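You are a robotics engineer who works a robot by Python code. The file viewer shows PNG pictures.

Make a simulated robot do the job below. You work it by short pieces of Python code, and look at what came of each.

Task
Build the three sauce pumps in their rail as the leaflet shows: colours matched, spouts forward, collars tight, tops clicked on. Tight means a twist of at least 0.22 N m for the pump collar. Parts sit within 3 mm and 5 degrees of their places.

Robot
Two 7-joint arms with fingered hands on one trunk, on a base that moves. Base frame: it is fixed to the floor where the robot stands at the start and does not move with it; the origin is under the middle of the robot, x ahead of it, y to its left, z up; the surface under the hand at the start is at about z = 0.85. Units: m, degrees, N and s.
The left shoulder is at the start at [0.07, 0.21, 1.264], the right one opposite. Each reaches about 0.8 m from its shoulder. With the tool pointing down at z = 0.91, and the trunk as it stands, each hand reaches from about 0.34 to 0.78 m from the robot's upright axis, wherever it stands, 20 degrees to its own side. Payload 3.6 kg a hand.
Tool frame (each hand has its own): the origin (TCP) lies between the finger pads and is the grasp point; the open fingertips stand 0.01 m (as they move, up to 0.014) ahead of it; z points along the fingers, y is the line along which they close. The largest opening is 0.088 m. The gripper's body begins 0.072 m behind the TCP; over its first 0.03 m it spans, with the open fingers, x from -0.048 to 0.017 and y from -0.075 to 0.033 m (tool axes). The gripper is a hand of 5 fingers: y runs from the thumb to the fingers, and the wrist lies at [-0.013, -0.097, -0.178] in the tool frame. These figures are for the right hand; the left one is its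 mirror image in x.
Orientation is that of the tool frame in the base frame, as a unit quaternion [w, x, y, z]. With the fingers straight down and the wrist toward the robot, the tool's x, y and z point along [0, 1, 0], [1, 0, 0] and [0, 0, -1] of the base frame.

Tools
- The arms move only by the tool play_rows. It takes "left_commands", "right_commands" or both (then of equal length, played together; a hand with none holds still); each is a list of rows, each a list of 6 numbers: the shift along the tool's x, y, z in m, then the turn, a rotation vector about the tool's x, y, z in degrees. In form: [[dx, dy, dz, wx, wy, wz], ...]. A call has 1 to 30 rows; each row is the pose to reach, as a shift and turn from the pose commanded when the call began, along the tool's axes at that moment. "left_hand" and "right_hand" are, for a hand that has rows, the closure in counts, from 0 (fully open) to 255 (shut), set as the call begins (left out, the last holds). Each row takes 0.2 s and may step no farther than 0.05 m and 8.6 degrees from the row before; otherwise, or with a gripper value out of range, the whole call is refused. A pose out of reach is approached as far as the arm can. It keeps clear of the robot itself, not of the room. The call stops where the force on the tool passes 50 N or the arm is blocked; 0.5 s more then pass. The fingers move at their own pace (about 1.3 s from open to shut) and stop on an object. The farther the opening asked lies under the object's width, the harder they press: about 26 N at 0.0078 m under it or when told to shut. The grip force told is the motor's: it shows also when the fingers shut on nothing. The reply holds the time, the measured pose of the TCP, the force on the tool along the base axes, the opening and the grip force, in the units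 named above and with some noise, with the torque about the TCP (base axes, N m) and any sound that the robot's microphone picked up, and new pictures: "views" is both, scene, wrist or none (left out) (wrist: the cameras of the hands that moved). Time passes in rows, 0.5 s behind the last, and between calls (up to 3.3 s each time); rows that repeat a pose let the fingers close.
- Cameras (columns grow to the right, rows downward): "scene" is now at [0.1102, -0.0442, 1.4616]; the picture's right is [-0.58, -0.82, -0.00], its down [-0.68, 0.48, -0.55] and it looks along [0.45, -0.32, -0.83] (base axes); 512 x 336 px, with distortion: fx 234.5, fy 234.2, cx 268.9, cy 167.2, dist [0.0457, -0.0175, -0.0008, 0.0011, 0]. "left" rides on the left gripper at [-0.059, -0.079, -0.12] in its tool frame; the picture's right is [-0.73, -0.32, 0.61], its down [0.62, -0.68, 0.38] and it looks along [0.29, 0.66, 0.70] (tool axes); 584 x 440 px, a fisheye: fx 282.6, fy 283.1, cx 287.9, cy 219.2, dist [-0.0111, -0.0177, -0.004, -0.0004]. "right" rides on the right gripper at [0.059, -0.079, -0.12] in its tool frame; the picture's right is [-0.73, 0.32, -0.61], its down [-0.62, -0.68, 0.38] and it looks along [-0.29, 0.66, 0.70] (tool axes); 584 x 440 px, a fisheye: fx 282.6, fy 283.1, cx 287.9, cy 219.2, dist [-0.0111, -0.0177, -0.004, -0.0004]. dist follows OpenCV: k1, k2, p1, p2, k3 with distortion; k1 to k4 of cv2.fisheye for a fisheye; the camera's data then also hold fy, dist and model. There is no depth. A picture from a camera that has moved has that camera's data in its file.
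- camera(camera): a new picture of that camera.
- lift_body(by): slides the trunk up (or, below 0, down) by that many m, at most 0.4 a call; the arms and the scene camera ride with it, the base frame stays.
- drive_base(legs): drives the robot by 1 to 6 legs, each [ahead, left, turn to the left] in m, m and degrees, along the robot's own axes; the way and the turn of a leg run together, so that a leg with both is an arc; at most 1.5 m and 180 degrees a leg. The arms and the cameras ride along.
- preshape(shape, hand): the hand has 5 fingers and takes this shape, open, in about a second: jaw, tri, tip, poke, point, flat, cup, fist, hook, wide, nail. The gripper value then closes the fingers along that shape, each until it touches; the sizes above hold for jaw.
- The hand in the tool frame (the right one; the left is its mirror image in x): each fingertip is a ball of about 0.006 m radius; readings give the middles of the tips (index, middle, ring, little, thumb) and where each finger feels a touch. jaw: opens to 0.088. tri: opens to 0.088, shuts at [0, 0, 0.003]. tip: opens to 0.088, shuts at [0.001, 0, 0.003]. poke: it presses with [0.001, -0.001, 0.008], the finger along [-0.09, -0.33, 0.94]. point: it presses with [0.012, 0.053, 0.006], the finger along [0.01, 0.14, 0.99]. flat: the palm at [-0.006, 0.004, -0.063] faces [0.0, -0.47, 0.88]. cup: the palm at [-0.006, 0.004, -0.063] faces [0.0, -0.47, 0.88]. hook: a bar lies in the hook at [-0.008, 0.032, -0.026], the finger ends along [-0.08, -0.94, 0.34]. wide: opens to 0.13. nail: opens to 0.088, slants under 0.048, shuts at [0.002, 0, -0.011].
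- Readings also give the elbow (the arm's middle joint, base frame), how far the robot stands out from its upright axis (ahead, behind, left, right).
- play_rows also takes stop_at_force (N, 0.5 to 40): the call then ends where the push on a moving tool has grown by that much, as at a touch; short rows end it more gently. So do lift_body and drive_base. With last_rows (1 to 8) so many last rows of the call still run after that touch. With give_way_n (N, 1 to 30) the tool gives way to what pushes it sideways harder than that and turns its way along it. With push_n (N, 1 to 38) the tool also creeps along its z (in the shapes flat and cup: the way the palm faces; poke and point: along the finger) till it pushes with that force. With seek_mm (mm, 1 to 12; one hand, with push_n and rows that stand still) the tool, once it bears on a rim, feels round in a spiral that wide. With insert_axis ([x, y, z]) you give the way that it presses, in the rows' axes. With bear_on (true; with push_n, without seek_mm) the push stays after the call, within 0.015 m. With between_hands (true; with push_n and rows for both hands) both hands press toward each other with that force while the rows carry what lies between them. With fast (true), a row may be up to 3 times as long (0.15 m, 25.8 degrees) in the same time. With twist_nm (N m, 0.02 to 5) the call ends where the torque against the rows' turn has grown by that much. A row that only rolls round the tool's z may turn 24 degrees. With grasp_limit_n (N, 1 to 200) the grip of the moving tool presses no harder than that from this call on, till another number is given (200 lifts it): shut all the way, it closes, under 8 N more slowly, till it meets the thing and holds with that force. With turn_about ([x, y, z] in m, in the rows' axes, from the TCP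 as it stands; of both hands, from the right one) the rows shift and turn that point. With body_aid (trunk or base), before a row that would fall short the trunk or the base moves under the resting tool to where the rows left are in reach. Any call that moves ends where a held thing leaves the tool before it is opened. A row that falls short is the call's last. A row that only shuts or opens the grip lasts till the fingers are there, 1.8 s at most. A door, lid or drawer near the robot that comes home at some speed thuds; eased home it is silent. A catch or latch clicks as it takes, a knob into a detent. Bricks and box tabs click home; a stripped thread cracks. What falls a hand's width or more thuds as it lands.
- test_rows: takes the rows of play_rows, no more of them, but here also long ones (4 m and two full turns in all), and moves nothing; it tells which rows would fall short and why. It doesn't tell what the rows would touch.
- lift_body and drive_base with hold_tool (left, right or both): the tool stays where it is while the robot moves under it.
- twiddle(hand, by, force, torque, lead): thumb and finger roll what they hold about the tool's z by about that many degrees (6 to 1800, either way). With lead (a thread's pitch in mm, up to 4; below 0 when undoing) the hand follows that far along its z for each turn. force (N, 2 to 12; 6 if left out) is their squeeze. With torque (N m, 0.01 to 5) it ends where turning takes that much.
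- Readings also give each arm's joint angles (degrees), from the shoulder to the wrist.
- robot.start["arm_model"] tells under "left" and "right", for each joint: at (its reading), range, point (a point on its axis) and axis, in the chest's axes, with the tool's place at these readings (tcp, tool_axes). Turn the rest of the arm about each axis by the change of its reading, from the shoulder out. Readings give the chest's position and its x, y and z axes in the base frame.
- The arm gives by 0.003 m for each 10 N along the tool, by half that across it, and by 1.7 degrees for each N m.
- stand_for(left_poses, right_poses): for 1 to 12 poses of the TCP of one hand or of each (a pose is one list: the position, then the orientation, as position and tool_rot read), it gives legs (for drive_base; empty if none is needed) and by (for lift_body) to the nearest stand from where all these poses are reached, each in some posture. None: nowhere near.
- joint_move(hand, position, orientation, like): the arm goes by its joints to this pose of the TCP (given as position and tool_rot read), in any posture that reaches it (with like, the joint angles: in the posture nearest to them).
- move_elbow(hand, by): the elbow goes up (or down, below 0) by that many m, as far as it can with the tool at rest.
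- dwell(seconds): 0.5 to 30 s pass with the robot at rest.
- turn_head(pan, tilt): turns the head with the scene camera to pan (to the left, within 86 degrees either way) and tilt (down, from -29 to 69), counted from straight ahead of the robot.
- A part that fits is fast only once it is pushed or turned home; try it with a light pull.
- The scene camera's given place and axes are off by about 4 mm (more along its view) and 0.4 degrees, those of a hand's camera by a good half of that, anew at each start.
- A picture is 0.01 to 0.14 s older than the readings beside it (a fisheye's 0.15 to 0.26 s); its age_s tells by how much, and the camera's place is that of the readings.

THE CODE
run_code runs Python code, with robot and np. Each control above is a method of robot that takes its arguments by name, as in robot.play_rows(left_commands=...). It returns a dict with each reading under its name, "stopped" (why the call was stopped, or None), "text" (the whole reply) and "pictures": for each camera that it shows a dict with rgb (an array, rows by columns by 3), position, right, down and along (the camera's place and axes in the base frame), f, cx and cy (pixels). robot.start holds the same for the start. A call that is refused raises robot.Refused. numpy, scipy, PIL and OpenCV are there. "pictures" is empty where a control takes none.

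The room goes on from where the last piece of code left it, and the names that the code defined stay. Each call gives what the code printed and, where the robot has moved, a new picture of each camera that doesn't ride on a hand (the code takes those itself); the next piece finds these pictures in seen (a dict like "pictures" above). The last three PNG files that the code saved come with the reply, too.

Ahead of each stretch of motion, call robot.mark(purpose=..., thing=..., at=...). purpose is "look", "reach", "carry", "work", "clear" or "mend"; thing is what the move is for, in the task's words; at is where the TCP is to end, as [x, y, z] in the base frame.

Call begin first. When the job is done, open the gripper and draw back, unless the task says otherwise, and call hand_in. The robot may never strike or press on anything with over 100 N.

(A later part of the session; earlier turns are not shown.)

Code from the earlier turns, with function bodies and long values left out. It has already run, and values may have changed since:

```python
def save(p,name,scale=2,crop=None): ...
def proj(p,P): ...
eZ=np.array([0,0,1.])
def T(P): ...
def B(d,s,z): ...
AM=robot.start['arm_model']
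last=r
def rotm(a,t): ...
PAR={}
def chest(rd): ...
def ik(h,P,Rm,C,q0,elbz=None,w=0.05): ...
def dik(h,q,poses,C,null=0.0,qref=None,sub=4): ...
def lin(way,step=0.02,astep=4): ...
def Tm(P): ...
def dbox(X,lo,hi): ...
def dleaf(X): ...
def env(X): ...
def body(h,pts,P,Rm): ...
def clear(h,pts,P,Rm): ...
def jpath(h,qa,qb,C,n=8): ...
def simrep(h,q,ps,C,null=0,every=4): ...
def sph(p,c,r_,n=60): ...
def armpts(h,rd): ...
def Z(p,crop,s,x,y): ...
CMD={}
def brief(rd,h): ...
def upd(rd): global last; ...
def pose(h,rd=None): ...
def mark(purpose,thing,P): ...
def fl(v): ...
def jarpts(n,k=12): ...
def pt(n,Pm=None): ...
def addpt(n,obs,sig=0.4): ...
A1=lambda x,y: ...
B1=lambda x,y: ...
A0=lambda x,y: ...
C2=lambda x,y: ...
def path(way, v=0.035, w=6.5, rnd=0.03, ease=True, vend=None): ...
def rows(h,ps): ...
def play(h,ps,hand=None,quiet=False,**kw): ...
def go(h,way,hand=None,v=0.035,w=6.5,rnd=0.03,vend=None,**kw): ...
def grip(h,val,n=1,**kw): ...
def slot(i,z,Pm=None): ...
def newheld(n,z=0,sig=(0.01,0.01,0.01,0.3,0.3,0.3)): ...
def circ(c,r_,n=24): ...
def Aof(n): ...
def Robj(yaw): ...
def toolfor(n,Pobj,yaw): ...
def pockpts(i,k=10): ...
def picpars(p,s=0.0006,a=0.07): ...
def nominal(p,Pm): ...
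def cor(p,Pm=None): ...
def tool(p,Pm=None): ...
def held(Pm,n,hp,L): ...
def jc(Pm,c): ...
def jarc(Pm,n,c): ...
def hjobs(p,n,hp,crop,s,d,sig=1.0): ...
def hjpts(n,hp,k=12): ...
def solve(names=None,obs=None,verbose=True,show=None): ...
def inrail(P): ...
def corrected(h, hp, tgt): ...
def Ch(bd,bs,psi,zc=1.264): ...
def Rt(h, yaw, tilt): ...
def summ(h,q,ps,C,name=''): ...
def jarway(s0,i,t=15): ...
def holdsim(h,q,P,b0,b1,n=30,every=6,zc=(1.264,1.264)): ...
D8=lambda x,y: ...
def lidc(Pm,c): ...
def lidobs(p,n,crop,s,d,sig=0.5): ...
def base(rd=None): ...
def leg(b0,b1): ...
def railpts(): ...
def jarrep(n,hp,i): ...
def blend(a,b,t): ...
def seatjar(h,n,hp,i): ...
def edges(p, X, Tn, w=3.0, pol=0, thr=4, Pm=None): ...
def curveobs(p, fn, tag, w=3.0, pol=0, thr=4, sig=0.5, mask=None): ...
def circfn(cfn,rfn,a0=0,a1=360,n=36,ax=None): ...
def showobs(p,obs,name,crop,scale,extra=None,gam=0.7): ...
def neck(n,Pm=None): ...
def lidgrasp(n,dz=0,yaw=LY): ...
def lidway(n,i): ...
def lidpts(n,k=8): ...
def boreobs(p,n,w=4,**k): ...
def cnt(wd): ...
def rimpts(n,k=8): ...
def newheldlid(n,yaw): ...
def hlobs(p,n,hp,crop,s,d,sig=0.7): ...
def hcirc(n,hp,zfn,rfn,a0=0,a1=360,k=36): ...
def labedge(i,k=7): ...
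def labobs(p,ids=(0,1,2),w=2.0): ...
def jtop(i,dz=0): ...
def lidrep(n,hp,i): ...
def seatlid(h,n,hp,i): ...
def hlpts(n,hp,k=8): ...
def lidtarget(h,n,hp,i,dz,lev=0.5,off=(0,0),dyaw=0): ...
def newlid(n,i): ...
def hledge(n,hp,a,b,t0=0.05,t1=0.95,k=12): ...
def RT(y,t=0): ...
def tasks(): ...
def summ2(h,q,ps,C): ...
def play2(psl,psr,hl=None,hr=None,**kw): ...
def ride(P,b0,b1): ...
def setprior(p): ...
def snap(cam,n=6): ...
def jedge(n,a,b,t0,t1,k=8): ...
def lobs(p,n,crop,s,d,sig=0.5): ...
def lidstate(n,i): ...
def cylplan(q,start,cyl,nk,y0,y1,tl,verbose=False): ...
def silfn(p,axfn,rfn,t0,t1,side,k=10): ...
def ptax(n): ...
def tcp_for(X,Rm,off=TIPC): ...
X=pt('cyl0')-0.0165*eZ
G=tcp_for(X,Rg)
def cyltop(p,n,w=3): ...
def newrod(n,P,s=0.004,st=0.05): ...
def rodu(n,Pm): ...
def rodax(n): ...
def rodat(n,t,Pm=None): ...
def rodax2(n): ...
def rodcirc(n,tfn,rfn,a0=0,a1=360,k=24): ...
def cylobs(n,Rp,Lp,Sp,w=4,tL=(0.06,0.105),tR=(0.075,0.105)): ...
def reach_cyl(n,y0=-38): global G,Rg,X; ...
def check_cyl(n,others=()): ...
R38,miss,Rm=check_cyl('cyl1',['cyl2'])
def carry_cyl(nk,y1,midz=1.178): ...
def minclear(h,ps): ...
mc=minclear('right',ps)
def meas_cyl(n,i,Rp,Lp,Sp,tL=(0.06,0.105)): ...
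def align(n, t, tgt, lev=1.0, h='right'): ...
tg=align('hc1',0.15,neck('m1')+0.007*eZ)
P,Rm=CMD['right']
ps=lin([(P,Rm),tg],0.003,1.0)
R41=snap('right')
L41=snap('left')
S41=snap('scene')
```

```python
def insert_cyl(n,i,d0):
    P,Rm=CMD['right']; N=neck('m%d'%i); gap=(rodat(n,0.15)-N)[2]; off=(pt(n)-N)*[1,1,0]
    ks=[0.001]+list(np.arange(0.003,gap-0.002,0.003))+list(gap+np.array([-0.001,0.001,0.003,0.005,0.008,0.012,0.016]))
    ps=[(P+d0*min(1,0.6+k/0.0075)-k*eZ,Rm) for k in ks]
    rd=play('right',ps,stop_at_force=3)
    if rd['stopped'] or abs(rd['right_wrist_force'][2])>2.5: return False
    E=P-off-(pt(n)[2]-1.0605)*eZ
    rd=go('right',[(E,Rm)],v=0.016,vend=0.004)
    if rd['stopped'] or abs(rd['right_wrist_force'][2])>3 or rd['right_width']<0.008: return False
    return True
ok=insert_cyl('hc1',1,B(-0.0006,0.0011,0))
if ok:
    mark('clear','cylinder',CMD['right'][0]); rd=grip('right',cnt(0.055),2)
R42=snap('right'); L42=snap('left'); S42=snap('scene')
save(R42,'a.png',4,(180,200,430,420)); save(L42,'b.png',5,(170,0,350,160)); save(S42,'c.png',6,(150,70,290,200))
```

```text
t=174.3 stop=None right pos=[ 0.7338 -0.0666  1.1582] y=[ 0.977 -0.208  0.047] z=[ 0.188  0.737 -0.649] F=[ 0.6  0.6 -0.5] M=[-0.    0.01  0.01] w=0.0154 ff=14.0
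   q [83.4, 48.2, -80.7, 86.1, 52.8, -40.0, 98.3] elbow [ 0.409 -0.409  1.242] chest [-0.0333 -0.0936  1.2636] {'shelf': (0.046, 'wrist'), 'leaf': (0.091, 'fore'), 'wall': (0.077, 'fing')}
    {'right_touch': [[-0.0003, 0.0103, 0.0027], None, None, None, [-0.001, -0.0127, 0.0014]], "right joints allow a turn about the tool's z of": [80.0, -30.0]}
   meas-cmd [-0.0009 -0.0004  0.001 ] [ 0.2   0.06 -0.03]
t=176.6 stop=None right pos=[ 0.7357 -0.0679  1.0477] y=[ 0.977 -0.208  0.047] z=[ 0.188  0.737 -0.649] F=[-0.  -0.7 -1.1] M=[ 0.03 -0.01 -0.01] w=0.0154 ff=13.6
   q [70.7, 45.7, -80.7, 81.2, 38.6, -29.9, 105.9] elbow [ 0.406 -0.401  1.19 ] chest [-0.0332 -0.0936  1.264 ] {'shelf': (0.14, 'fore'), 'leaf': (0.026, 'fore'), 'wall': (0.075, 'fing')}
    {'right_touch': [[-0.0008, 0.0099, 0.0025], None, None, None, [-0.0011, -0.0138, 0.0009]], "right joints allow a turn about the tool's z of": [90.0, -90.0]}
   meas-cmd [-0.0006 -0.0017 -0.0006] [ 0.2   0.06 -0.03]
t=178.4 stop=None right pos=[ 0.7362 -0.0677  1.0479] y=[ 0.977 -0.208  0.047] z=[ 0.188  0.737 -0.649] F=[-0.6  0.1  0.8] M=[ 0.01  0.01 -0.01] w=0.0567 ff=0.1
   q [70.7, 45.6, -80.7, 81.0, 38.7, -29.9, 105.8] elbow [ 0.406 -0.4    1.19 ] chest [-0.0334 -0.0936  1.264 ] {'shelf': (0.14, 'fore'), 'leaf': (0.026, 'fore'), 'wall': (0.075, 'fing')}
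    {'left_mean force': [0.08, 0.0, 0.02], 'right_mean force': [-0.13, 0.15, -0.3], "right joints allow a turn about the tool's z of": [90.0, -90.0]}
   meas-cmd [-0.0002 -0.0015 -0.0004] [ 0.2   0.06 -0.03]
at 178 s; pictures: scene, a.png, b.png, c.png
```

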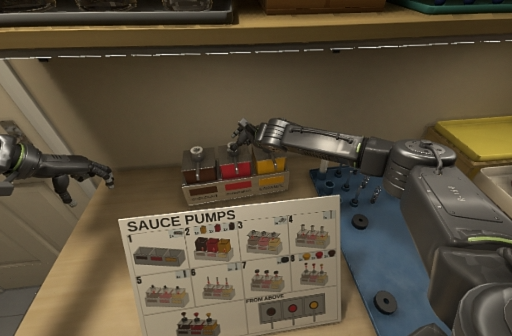

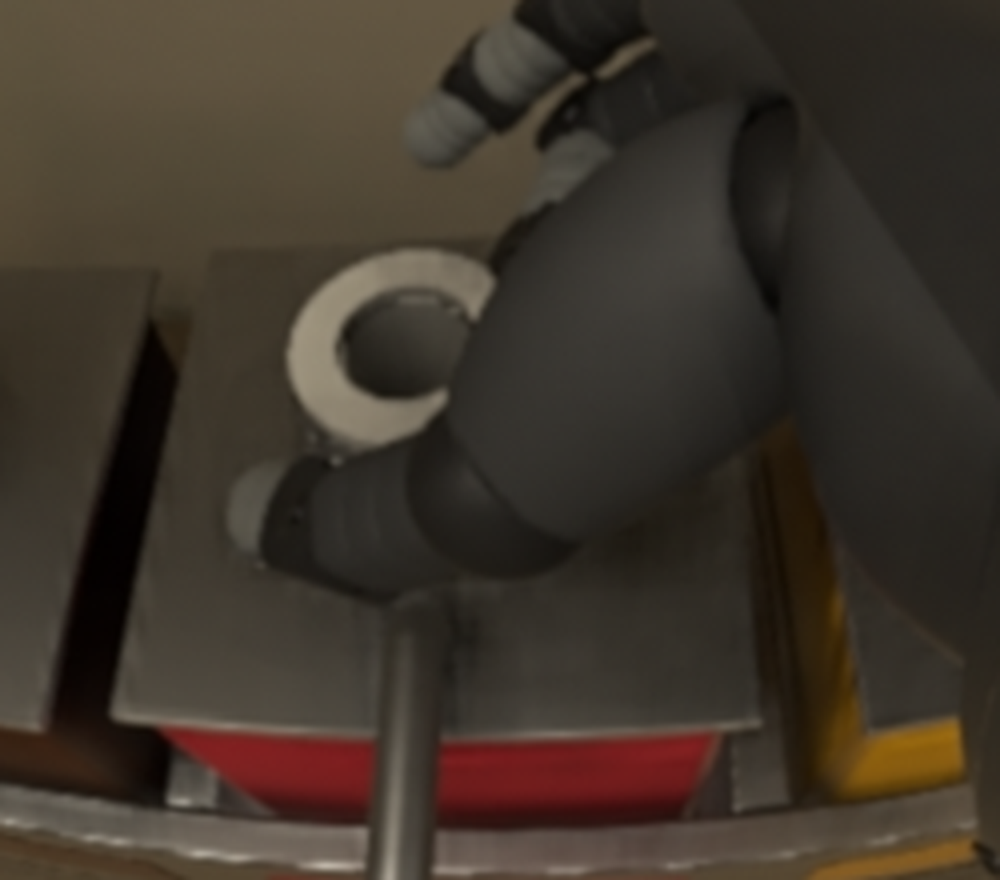

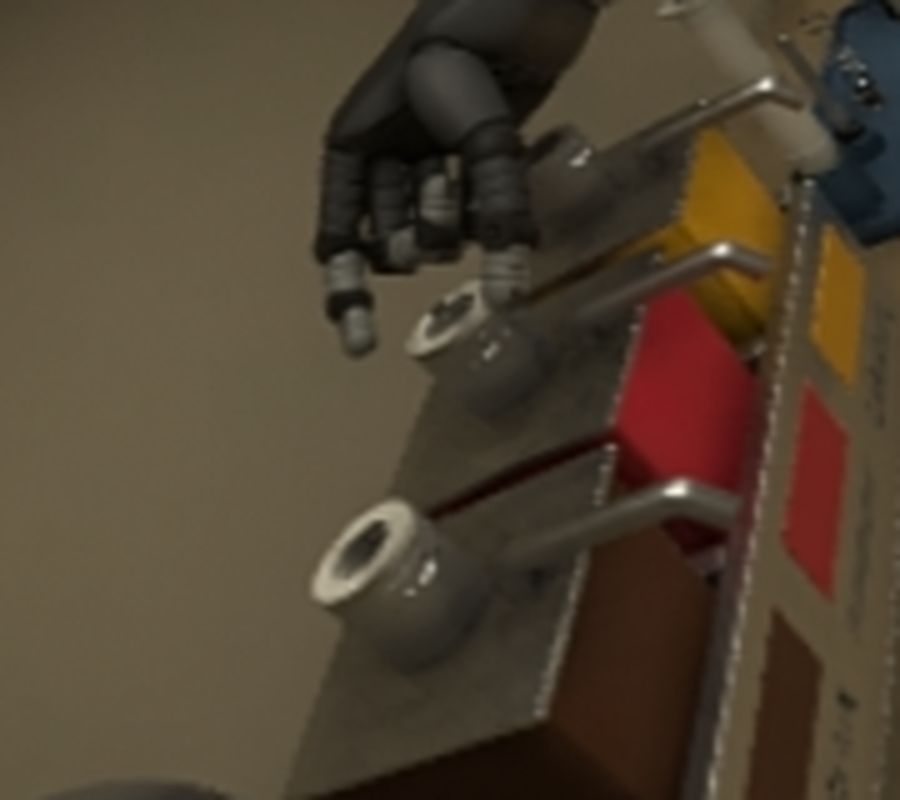

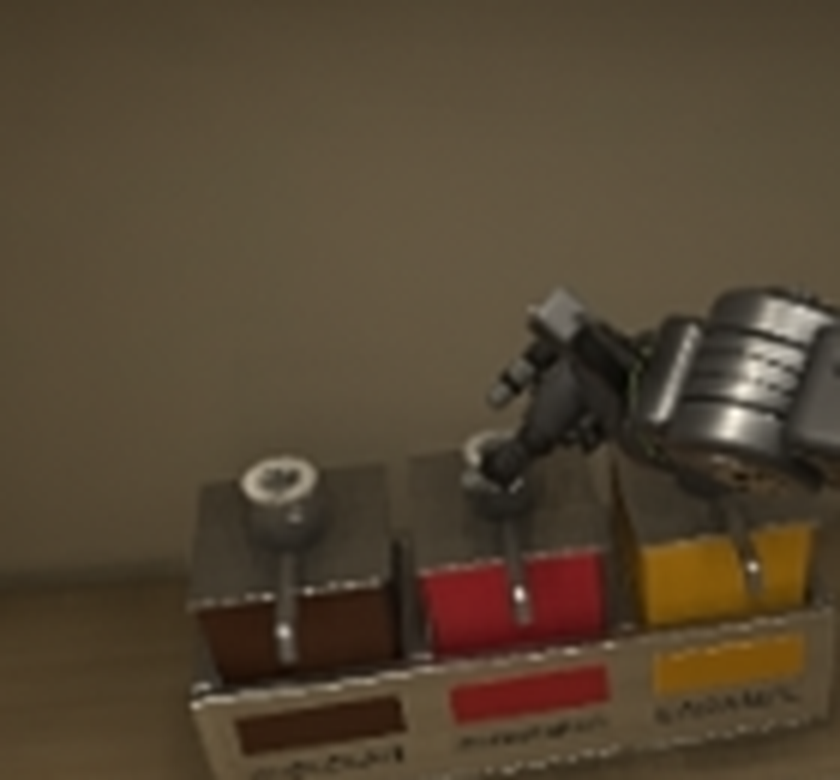

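```python
for y0 in(-38,-30):
    print(y0); cylplan(np.array(last['right_joint angles']),CMD['right'],'cyl2','m2',y0,-20,50)
ps=reach_cyl('cyl2',-34); mc=minclear('right',ps); print(mc)
if mc[0]>0.015 and mc[1]<0.002 and mc[2]>5:
    mark('reach','cylinder',G)
    rd=play('right',ps)
    R43,miss,Rm=check_cyl('cyl2')
    if abs(miss@np.cross(Rm[:,1],eZ))<0.0015 and abs(miss@Rm[:,1])<0.003:
        rd=grip('right',255,5,grasp_limit_n=14); print(rd['right_fingertips'])
        R44=snap('right'); save(R44,'b.png',4,(160,120,380,380))
```

```text
-38
 err 0.0 minmargin [ 93.  65.  66.  51. 118.  47.  46.] elb 80 {'shelf': (0.105, 'fore'), 'leaf': (0.036, 'fore'), 'wall': (0.075, 'fing')} end [ 57.  74. -79.  80.  30. -17. 126.] [ 0.32 -0.52  1.21]
 err 0.0 minmargin [ 85.  67.  64.  52. 102.  37.  50.] elb 81 {'shelf': (0.006, 'wrist'), 'leaf': (0.132, 'fore'), 'wall': (0.075, 'fing')} end [ 85.  61. -77.  90.  62. -44.  93.] [ 0.38 -0.47  1.25]
 err 0.0 minmargin [ 87.  82.  67.  54. 104.  39.  66.] elb 86 {'shelf': (0.029, 'wrist'), 'leaf': (0.058, 'fore'), 'wall': (0.075, 'fing')} end [ 69.  59. -80.  86.  44. -28. 106.] [ 0.37 -0.46  1.2 ]
-30
 err 0.0 minmargin [93. 66. 57. 54. 82. 47. 68.] elb 74 {'shelf': (0.105, 'fore'), 'leaf': (0.036, 'fore'), 'wall': (0.075, 'fing')} end [ 65.  74. -88.  74.  68.  -8.  86.] [ 0.32 -0.52  1.22]
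 err 0.0 minmargin [83. 68. 58. 54. 90. 38. 79.] elb 76 {'shelf': (0.007, 'wrist'), 'leaf': (0.137, 'fore'), 'wall': (0.075, 'fing')} end [ 87.  62. -80.  90.  63. -43.  93.] [ 0.38 -0.47  1.26]
 err 0.0 minmargin [ 85.  83.  64.  54. 103.  41.  65.] elb 86 {'shelf': (0.029, 'wrist'), 'leaf': (0.06, 'fore'), 'wall': (0.075, 'fing')} end [ 71.  60. -83.  86.  44. -27. 107.] [ 0.38 -0.46  1.21]
(0.037, np.float64(5.97767987761196e-05), np.float64(51.28677541138424))
t=181.8 stop=None right pos=[ 0.74   -0.3869  0.9926] y=[ 0.833 -0.553 -0.   ] z=[ 0.425  0.64  -0.64 ] F=[ 0.1 -0.3  0.5] M=[0.01 0.   0.02] w=0.0567 ff=0.0
   q [58.3, 74.1, -80.0, 77.1, 44.8, -11.8, 108.7] elbow [ 0.313 -0.521  1.21 ] chest [-0.035  -0.0938  1.2634] {'shelf': (0.173, 'fore'), 'leaf': (0.139, 'fore'), 'wall': (0.085, 'fing')}
    {"right joints allow a turn about the tool's z of": [100.0, -70.0]}
   meas-cmd [ 0.0004 -0.0028 -0.0016] [ 0.17 -0.09  0.4 ]
R_98:cyl2in=0.62 R_98:cyl2out=0.17

miss [-0.0016  0.0018  0.0012] along y -0.0023 across -0.0006
t=185.2 stop=None right pos=[ 0.741  -0.3862  0.9918] y=[ 0.831 -0.557 -0.003] z=[ 0.425  0.638 -0.642] F=[0.1 0.9 0.2] M=[ 0.04  0.04 -0.03] w=0.0189 ff=14.1
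   q [58.7, 74.0, -80.4, 77.1, 45.5, -12.0, 108.2] elbow [ 0.314 -0.524  1.212] chest [-0.0349 -0.0937  1.2634] {'shelf': (0.172, 'fore'), 'leaf': (0.139, 'fore'), 'wall': (0.085, 'fing')}
    {'left_mean force': [-0.01, -0.03, -0.05], 'right_mean force': [-0.25, 0.39, 0.08], 'right_touch': [[0.004, 0.0096, 0.0036], None, None, None, [0.0033, -0.0144, 0.0022]], "right joints allow a turn about the tool's z of": [100.0, -70.0]}
   meas-cmd [ 0.0014 -0.002  -0.0024] [0.15 0.09 0.18]
[[0.0051, 0.0132, 0.0045], [-0.0068, -0.0007, -0.0488], [-0.0213, -0.004, -0.0549], [-0.0309, -0.0042, -0.06], [0.0021, -0.0172, 0.0017]]
at 185 s; pictures: scene, a.png, b.png
```

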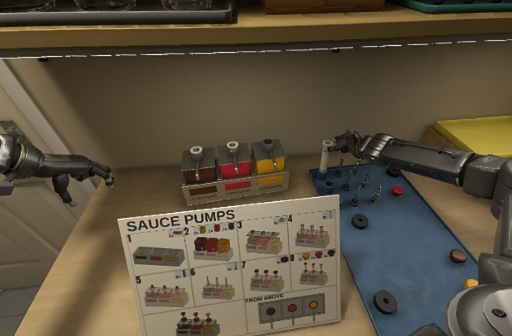

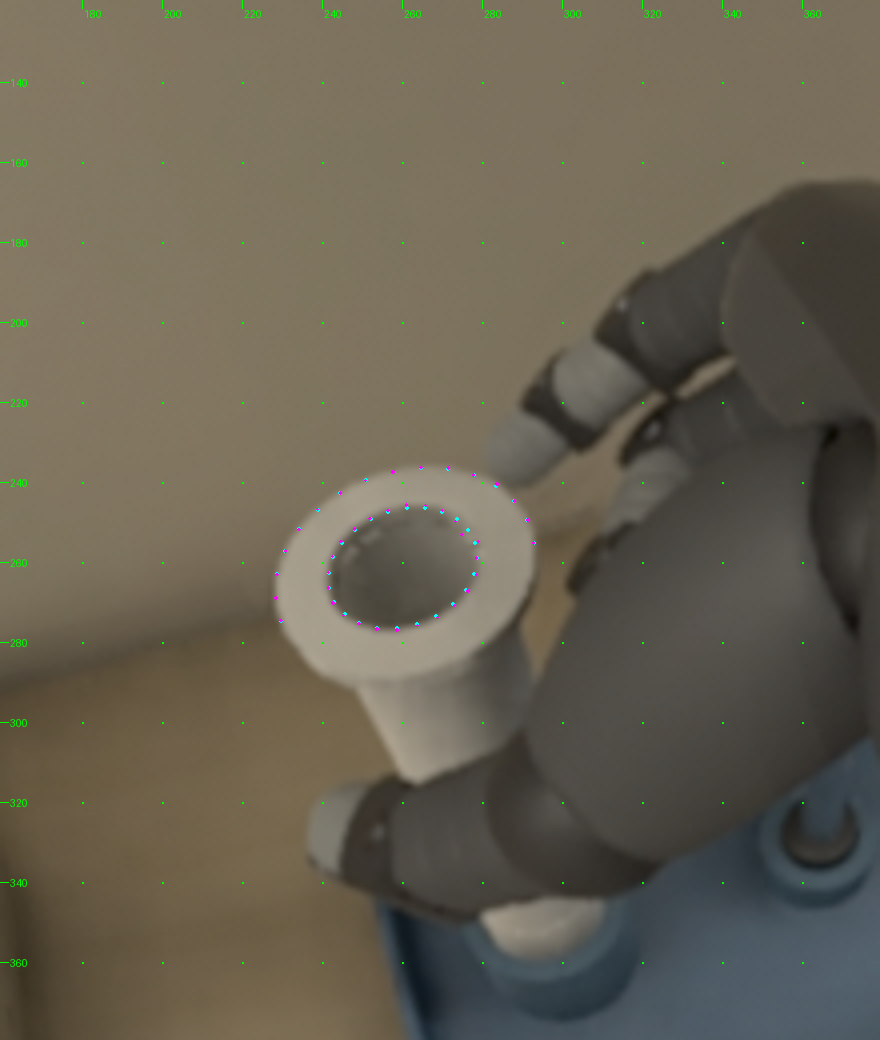

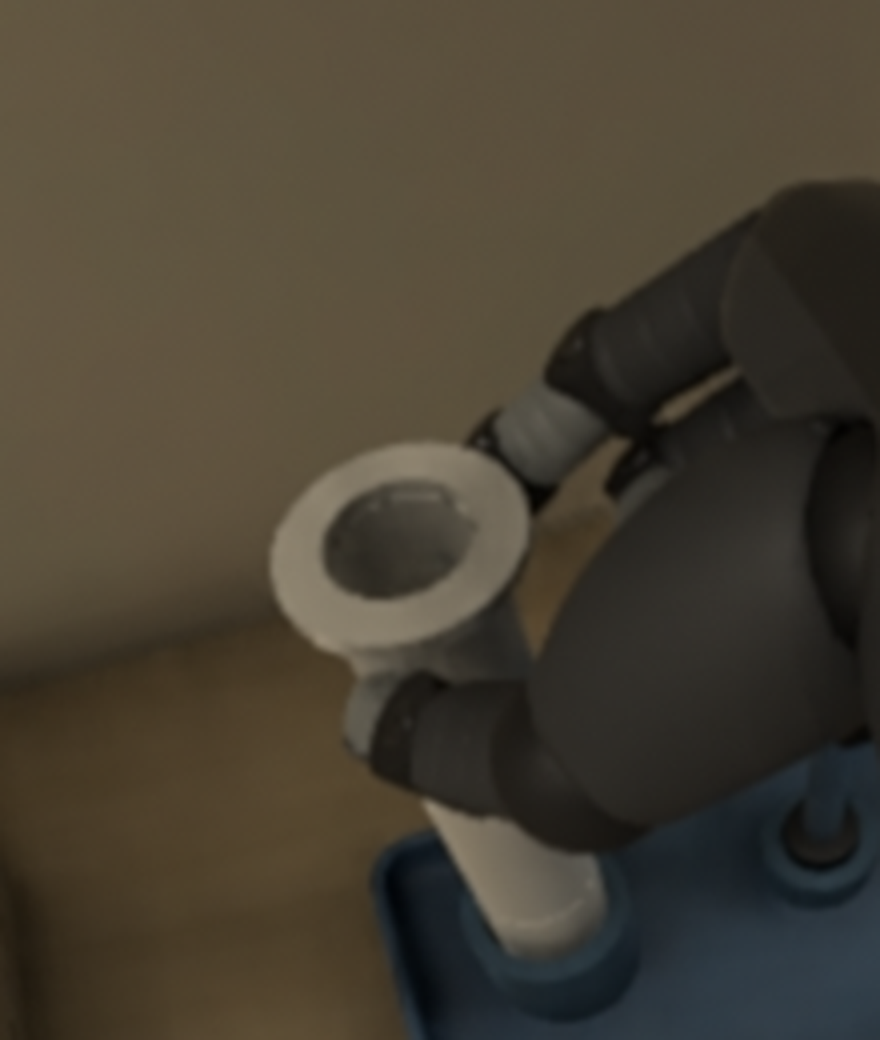

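```python
ps=carry_cyl('m2',-20,1.172); mc=minclear('right',ps); print(mc)
if mc[0]>0.005 and mc[1]<0.002 and mc[2]>5:
    mark('carry','cylinder',neck('m2')+0.015*eZ)
    rd=play('right',ps); R45=snap('right'); L45=snap('left'); S45=snap('scene')
    meas_cyl('hc2',2,R45,L45,S45,tL=(0.095,0.108))
```

```text
(0.017, np.float64(6.458402539199609e-05), np.float64(38.41942531712041))
t=190.0 stop=None right pos=[ 0.7403 -0.1822  1.1851] y=[ 0.939 -0.344 -0.003] z=[ 0.261  0.719 -0.645] F=[0.6 0.1 0.2] M=[-0.01 -0.01  0.01] w=0.0171 ff=13.9
   q [86.2, 62.0, -79.7, 90.0, 62.1, -42.5, 93.8] elbow [ 0.371 -0.471  1.258] chest [-0.0339 -0.0932  1.2646] {'shelf': (0.014, 'wrist'), 'leaf': (0.136, 'fore'), 'wall': (0.076, 'fing')}
    {'right_touch': [[0.0004, 0.0109, 0.0037], None, None, None, [0.0021, -0.0127, 0.0027]], "right joints allow a turn about the tool's z of": [80.0, -30.0]}
   meas-cmd [-0.0013 -0.001  -0.0012] [-0.07  0.23 -0.12]
R_100:fl=0.27 R_100:sil=0.30 R_100:low=0.49 L_101:sil=0.36 L_101:low=0.19 S_102:sil=0.86 S_102:low=nan R_100:sil=0.14 R_100:low=0.42 L_101:sil=1.65 L_101:low=nan S_102:sil=0.23 S_102:low=0.16 L_101:lab0=0.16 L_101:lab1=0.13 L_101:lab2=0.29 S_102:lab0=0.11 S_102:lab1=0.14 S_102:lab2=0.54 L_101:m2bore=0.44 R_100:bore=0.95
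hc2.d=0.7420(1.1); hc2.s=-0.1796(0.5); hc2.z=1.2013(0.9); hc2.td=-0.0874(9.2); hc2.ts=0.0299(3.2)
top [ 0.0016 -0.0002  0.1659] bottom [-0.0115  0.0043  0.0165]
at 190 s; pictures: scene, a.png, b.png, c.png
```

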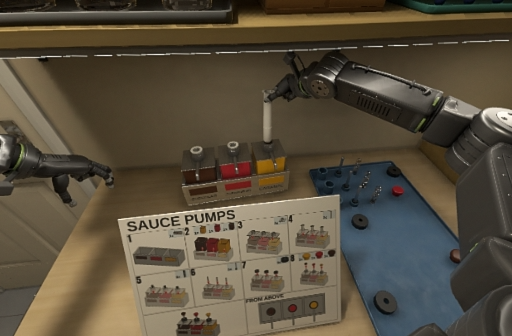

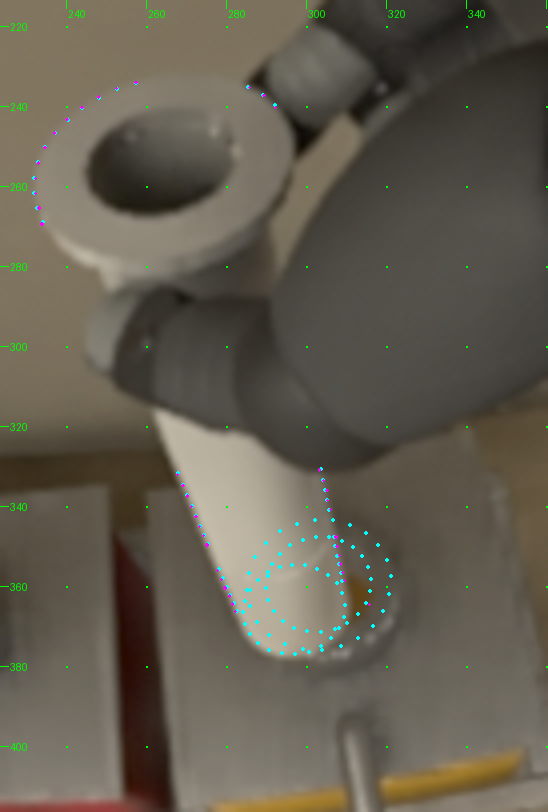

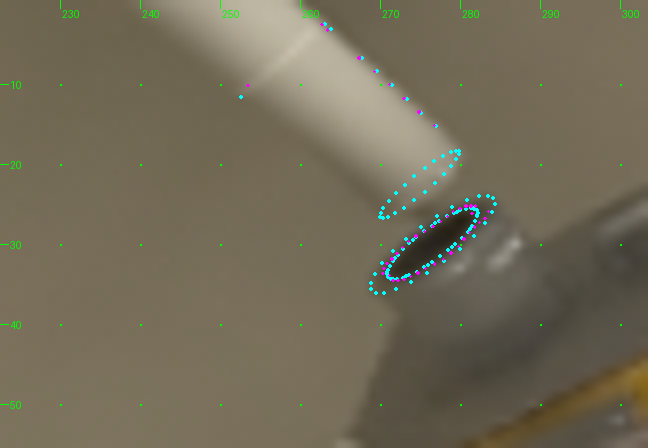

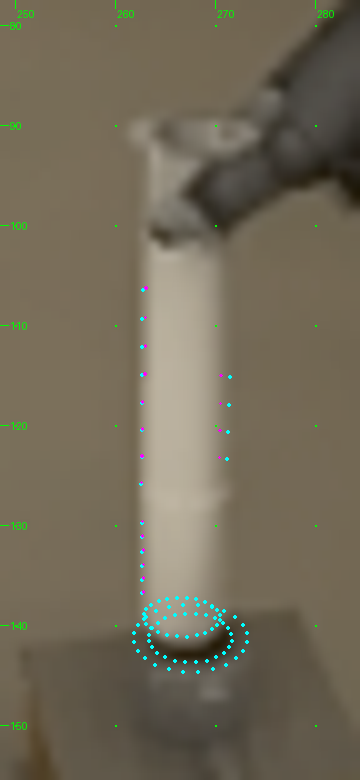

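```python
_cylobs=cylobs
def cylobs(n,Rp,Lp,Sp,w=4,tL=(0.06,0.105),tR=(0.075,0.105)):
    ob=_cylobs(n,Rp,Lp,Sp,w,tL,tR)
    ob.append(curveobs(Rp,rodcirc(n,lambda Pm:0.15,lambda Pm:0.0118,120,230,10),'bot',w=w,pol=1,sig=0.7))
    ob.append(curveobs(Rp,rodcirc(n,lambda Pm:0,lambda Pm:Pm['cyl.ri'],0,360,20),'in',w=min(w,3),pol=-1,sig=0.7))
    return [o for o in ob if len(o[2])]
tg=align('hc2',0.15,neck('m2')+0.008*eZ,lev=0.92); P,Rm=CMD['right']; print(T(tg[0]-P))
ps=lin([(P,Rm),tg],0.003,1.4)
rd=play('right',ps); R46=snap('right'); L46=snap('left'); S46=snap('scene')
meas_cyl('hc2',2,R46,L46,S46,tL=(0.09,0.108))
```

```text
[ 0.0007 -0.0006 -0.0078]
t=191.4 stop=None right pos=[ 0.7413 -0.1826  1.1769] y=[ 0.937 -0.338  0.083] z=[ 0.311  0.705 -0.637] F=[ 0.9 -0.8 -0.1] M=[ 0.    0.   -0.02] w=0.0167 ff=14.3
   q [83.8, 62.8, -79.6, 92.2, 53.6, -39.1, 97.9] elbow [ 0.368 -0.474  1.25 ] chest [-0.034  -0.0933  1.2646] {'shelf': (0.028, 'wrist'), 'leaf': (0.125, 'fore'), 'wall': (0.075, 'fing')}
    {'right_touch': [[0.0028, 0.0103, 0.003], None, None, None, [0.0007, -0.0125, 0.0028]], "right joints allow a turn about the tool's z of": [90.0, -30.0]}
   meas-cmd [-0.001  -0.0008 -0.0016] [0.17 0.01 0.16]
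R_103:fl=0.28 R_103:low=1.01 L_104:sil=0.20 L_104:low=0.14 S_105:sil=0.59 L_104:sil=1.39 L_104:low=0.69 S_105:sil=0.50 S_105:low=0.63 R_103:bot=0.97 R_103:in=0.63 L_104:lab0=0.14 L_104:lab1=0.14 L_104:lab2=0.31 S_105:lab0=0.12 S_105:lab1=0.17 S_105:lab2=0.55 L_104:m2bore=0.73 R_103:bore=0.21
hc2.d=0.7391(0.5); hc2.s=-0.1786(0.3); hc2.z=1.1922(0.6); hc2.td=0.1260(4.5); hc2.ts=-0.0003(2.8)
top [-0.0013  0.0008  0.1569] bottom [0.0174 0.0008 0.008 ]
at 191 s; pictures: scene, a.png, b.png, c.png
```

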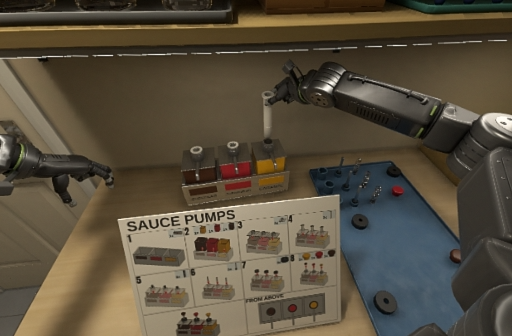

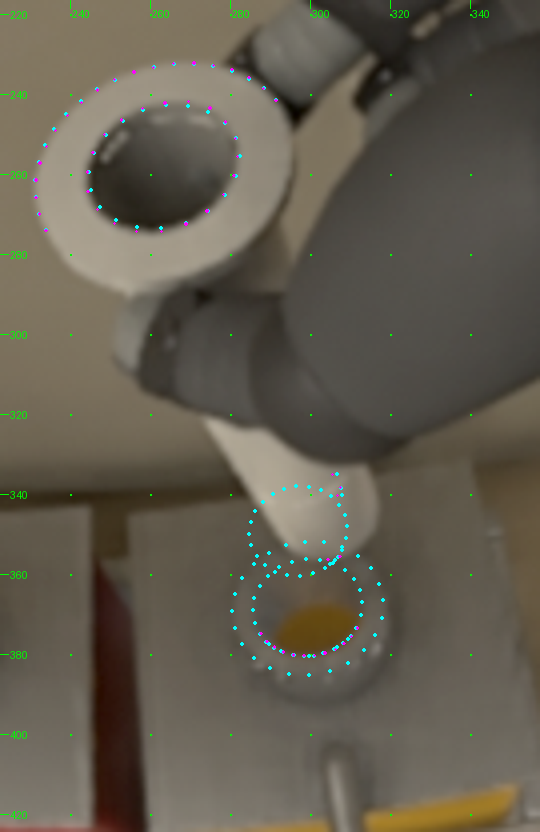

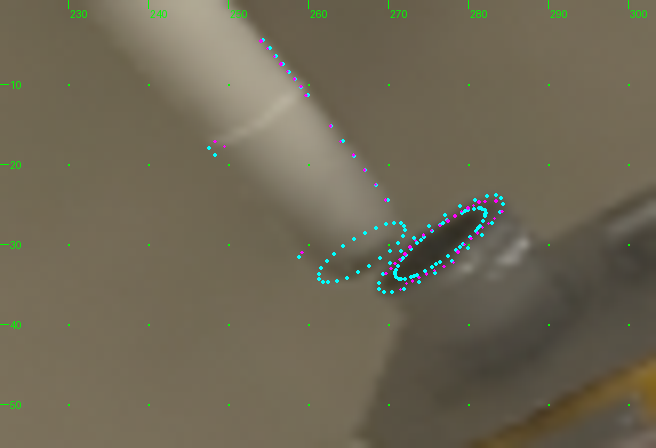

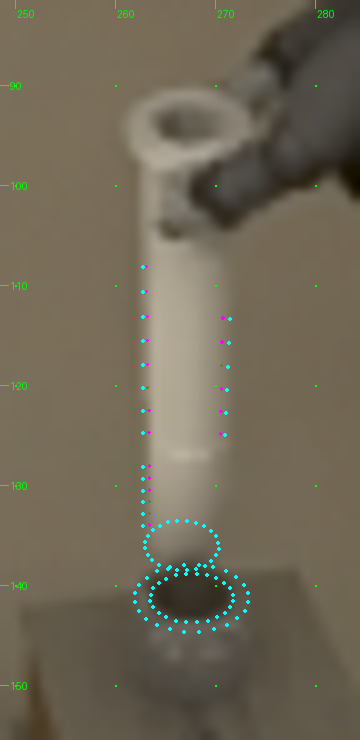

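```python
ims=[]
for k in range(4):
    r_=robot.camera(camera='right'); p=r_['pictures']['right']; ims.append(p['rgb'][220:420,220:360]); print(r_.get('t'),p.get('age_s'))
save(np.hstack([R45['rgb'][220:420,220:360],R46['rgb'][220:420,220:360]]+ims),'a.png',2)
```

```text
None 0.246
None 0.246
None 0.246
None 0.246
at 191 s; pictures: a.png
```

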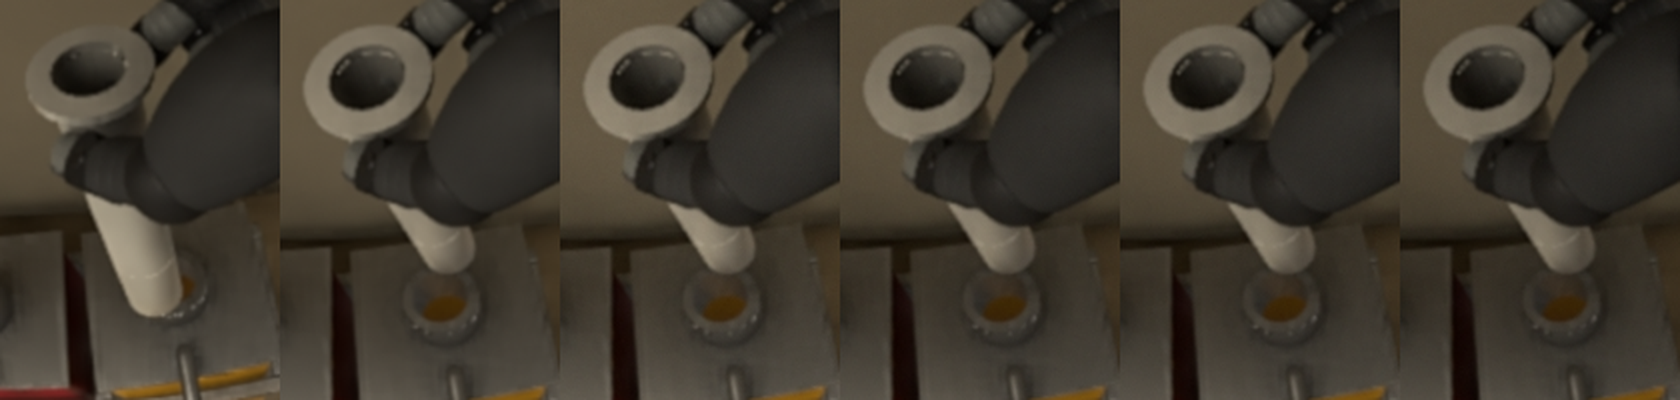

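```python
ims=[R46['rgb'][220:420,220:360]]
for k in range(3):
    rd=upd(robot.dwell(seconds=0.5)); p=robot.camera(camera='right')['pictures']['right']; ims.append(p['rgb'][220:420,220:360])
    print(rd['t'],p.get('age_s'),rd['right_fingertips'][0],rd['right_fingertips'][4],rd['right_touch'][0],rd['right_touch'][4],rd['right_width'],rd['right_finger_force'])
save(np.hstack(ims),'a.png',2.5)
```

```text
191.9 0.255 [0.0028, 0.0143, 0.0039] [-0.0002, -0.0163, 0.0021] [0.0028, 0.0105, 0.0031] [0.0012, -0.0128, 0.0032] 0.0168 14.0
192.4 0.23 [0.0032, 0.0126, 0.0042] [0.0037, -0.0175, 0.0018] [0.0025, 0.0111, 0.0042] [0.0038, -0.0136, 0.0028] 0.0168 14.2
192.9 0.239 [0.0032, 0.0126, 0.0042] [0.002, -0.0179, 0.0014] [0.0029, 0.011, 0.0026] [0.0032, -0.0132, 0.003] 0.0168 14.2
at 193 s; pictures: scene, a.png
```

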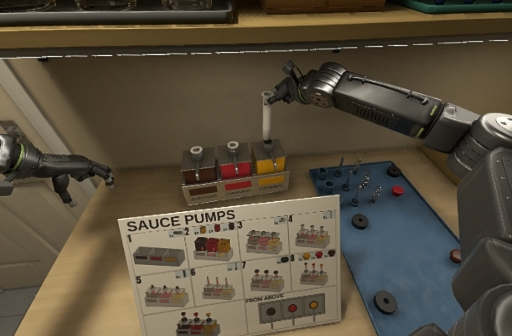

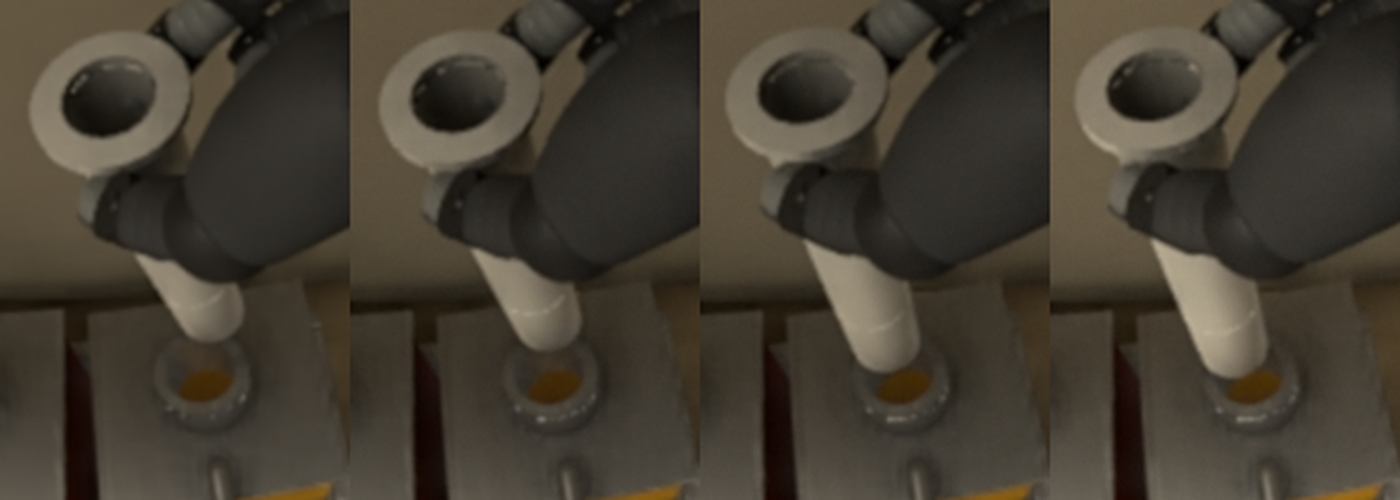

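```python
ims=[]; ims2=[]
for s_ in (2.0,0.6,0.5):
    rd=upd(robot.dwell(seconds=s_)); p=robot.camera(camera='right')['pictures']['right']; ims.append(p['rgb'][220:420,220:360]); ims2.append(robot.camera(camera='left')['pictures']['left']['rgb'][0:50,230:300].repeat(2,0).repeat(2,1))
    print(rd['t'],p.get('age_s'),rd['right_fingertips'][0],rd['right_fingertips'][4],rd['right_touch'][0],rd['right_touch'][4],rd['right_width'],rd['right_finger_force'])
save(np.vstack([np.hstack(ims),np.hstack(ims2)]),'a.png',2.5)
```

```text
194.9 0.235 [0.0032, 0.0126, 0.0042] [0.0022, -0.0164, 0.0016] [0.0025, 0.0106, 0.0023] [0.0027, -0.0129, 0.0032] 0.0168 14.3
195.5 0.234 [0.0032, 0.0126, 0.0042] [0.0042, -0.0162, 0.0018] [0.0034, 0.0111, 0.0036] [0.0042, -0.0129, 0.0024] 0.0168 13.7
196.0 0.243 [0.0032, 0.0126, 0.0042] [0.0042, -0.0162, 0.0018] [0.0025, 0.0112, 0.0035] [0.0033, -0.0132, 0.0029] 0.0168 14.9
at 196 s; pictures: scene, a.png
```

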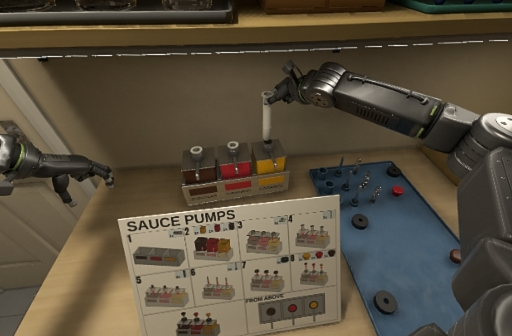

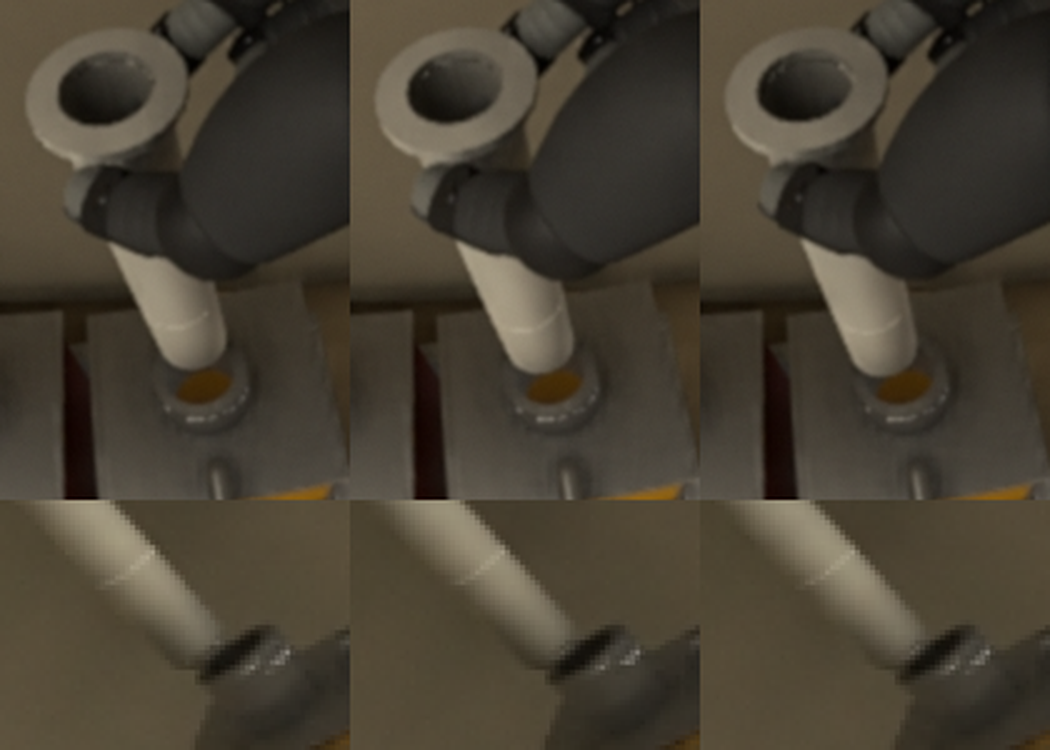

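```python
def meas_cyl(n,i,Rp,Lp,Sp,tL=(0.06,0.105),init=None,ws=(6,3,2)):
    ns=newrod(n,tool(Rp)[0]+tool(Rp)[1]@np.array([0,-0.002,0.003])+0.015*eZ,st=0.1)
    if init: PAR[n+'.td'],PAR[n+'.ts']=init
    oth=[k for k in range(3) if k>i]
    for it,w in enumerate(ws):
        ob=cylobs(n,Rp,Lp,Sp,w,tL=tL)+labobs(Lp)+labobs(Sp)+[boreobs(Lp,'m%d'%k,w=2.5) for k in oth]+[boreobs(Sp,'m%d'%k,w=1.5) for k in oth]
        ob+=[curveobs(Rp,circfn(lambda Pm:neck('m%d'%i,Pm),lambda Pm:Pm['lid.ri'],120,240,12),'bore',w=2.5,pol=-1),curveobs(Lp,circfn(lambda Pm:neck('m%d'%i,Pm),lambda Pm:Pm['lid.ri'],20,200,12),'bore',w=1.5,pol=-1)]
        solve(ns+picpars(Rp)+picpars(Lp)+picpars(Sp),[o for o in ob if len(o[2])],verbose=it==len(ws)-1)
    N=neck('m%d'%i); ex=np.vstack([rodcirc(n,lambda Pm:0.15,lambda Pm:0.0118)(PAR)[0],circ(N,0.0131),circ(N,0.018)])
    def box(p,m): uv=proj(cor(p),np.vstack([ex,pt(n)+0.0*eZ if p is not Lp else rodat(n,0.07)])); a=np.maximum(uv.min(0)-m,0); b=uv.max(0)+m; return tuple(int(x) for x in(*a,*b))
    showobs(Rp,ob,'a.png',box(Rp,40),4,ex); showobs(Lp,ob,'b.png',box(Lp,20),8,ex); showobs(Sp,ob,'c.png',box(Sp,12),10,ex)
    print('top',T(pt(n)-N),'bottom',T(rodat(n,0.15)-N))
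R47=snap('right'); L47=snap('left'); S47=snap('scene')
meas_cyl('hc2',2,R47,L47,S47,tL=(0.09,0.108),init=(0.08,0.02))
```

```text
R_106:fl=0.20 R_106:sil=0.31 R_106:low=0.54 L_107:sil=0.13 L_107:low=0.17 S_108:low=0.82 R_106:sil=0.18 R_106:low=0.30 L_107:sil=1.70 S_108:sil=0.28 S_108:low=0.30 R_106:bot=0.30 R_106:in=0.55 L_107:lab0=0.16 L_107:lab1=0.12 L_107:lab2=0.38 S_108:lab0=0.12 S_108:lab1=0.16 S_108:lab2=0.54 R_106:bore=0.14 L_107:bore=0.48
hc2.d=0.7414(0.5); hc2.s=-0.1780(0.3); hc2.z=1.1938(0.5); hc2.td=0.0440(3.2); hc2.ts=0.0200(1.8)
top [0.001  0.0014 0.1584] bottom [0.0076 0.0044 0.0085]
at 196 s; pictures: a.png, b.png, c.png
```

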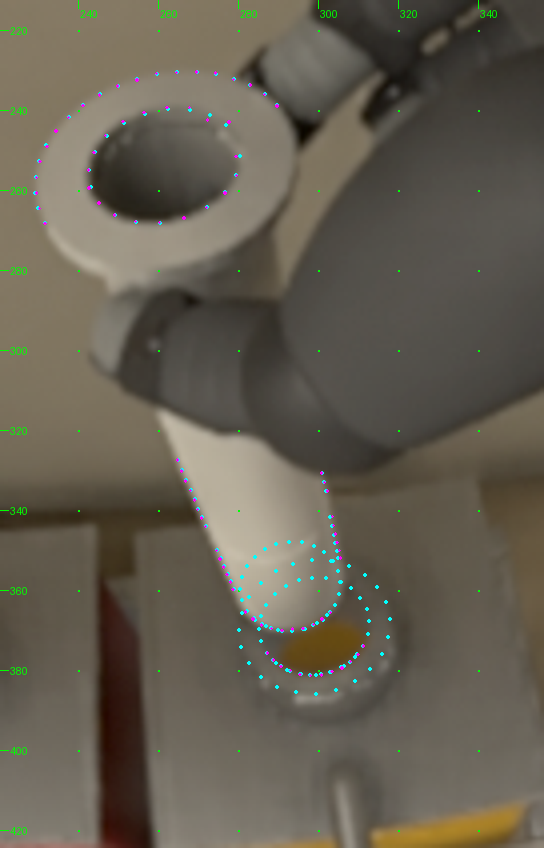

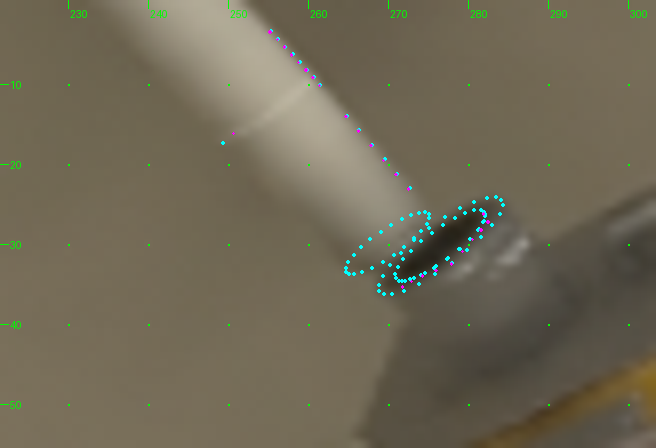

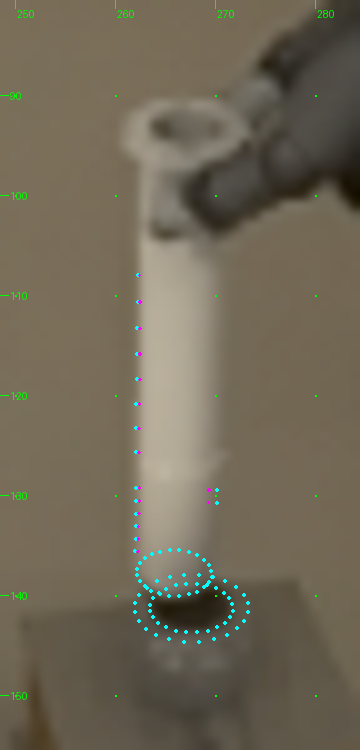

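```python
def smooth(a,b,n): return [blend(a,b,0.5-0.5*np.cos(np.pi*k/n)) for k in range(1,n+1)]
tg=align('hc2',0.15,neck('m2')+0.0045*eZ,lev=0.7); P,Rm=CMD['right']; print(T(tg[0]-P))
rd=play('right',smooth((P,Rm),tg,8)); R48=snap('right'); L48=snap('left'); S48=snap('scene')
meas_cyl('hc2',2,R48,L48,S48,tL=(0.09,0.108),init=(0.015,0.005))
```

```text
[-0.0034 -0.0025 -0.0038]
t=198.0 stop=None right pos=[ 0.7379 -0.1866  1.1745] y=[ 0.939 -0.339  0.065] z=[ 0.296  0.696 -0.654] F=[-0.1 -0.  -0.7] M=[-0.04 -0.03  0.06] w=0.0168 ff=14.0
   q [84.2, 63.2, -79.8, 92.4, 55.6, -40.5, 96.3] elbow [ 0.37  -0.478  1.252] chest [-0.034  -0.0932  1.2646] {'shelf': (0.026, 'wrist'), 'leaf': (0.127, 'fore'), 'wall': (0.078, 'fing')}
    {'right_touch': [[0.0029, 0.0108, 0.003], None, None, None, [0.0028, -0.0128, 0.0031]], "right joints allow a turn about the tool's z of": [90.0, -30.0]}
   meas-cmd [-0.0009 -0.0023 -0.0001] [ 0.21 -0.32  0.08]
R_109:fl=0.17 R_109:sil=0.22 R_109:low=0.39 L_110:sil=0.19 L_110:low=0.21 S_111:sil=0.53 S_111:low=0.16 R_109:sil=0.14 R_109:low=0.33 L_110:sil=1.34 S_111:sil=0.43 S_111:low=0.48 R_109:bot=0.26 R_109:in=0.38 L_110:lab0=0.16 L_110:lab1=0.13 L_110:lab2=0.37 S_111:lab0=0.14 S_111:lab1=0.18 S_111:lab2=0.54 R_109:bore=0.26 L_110:bore=0.48
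hc2.d=0.7388(0.5); hc2.s=-0.1814(0.3); hc2.z=1.1907(0.5); hc2.td=0.0210(3.1); hc2.ts=0.0073(1.8)
top [-0.0017 -0.002   0.1554] bottom [ 0.0015 -0.0009  0.0054]
at 198 s; pictures: scene, a.png, b.png, c.png
```

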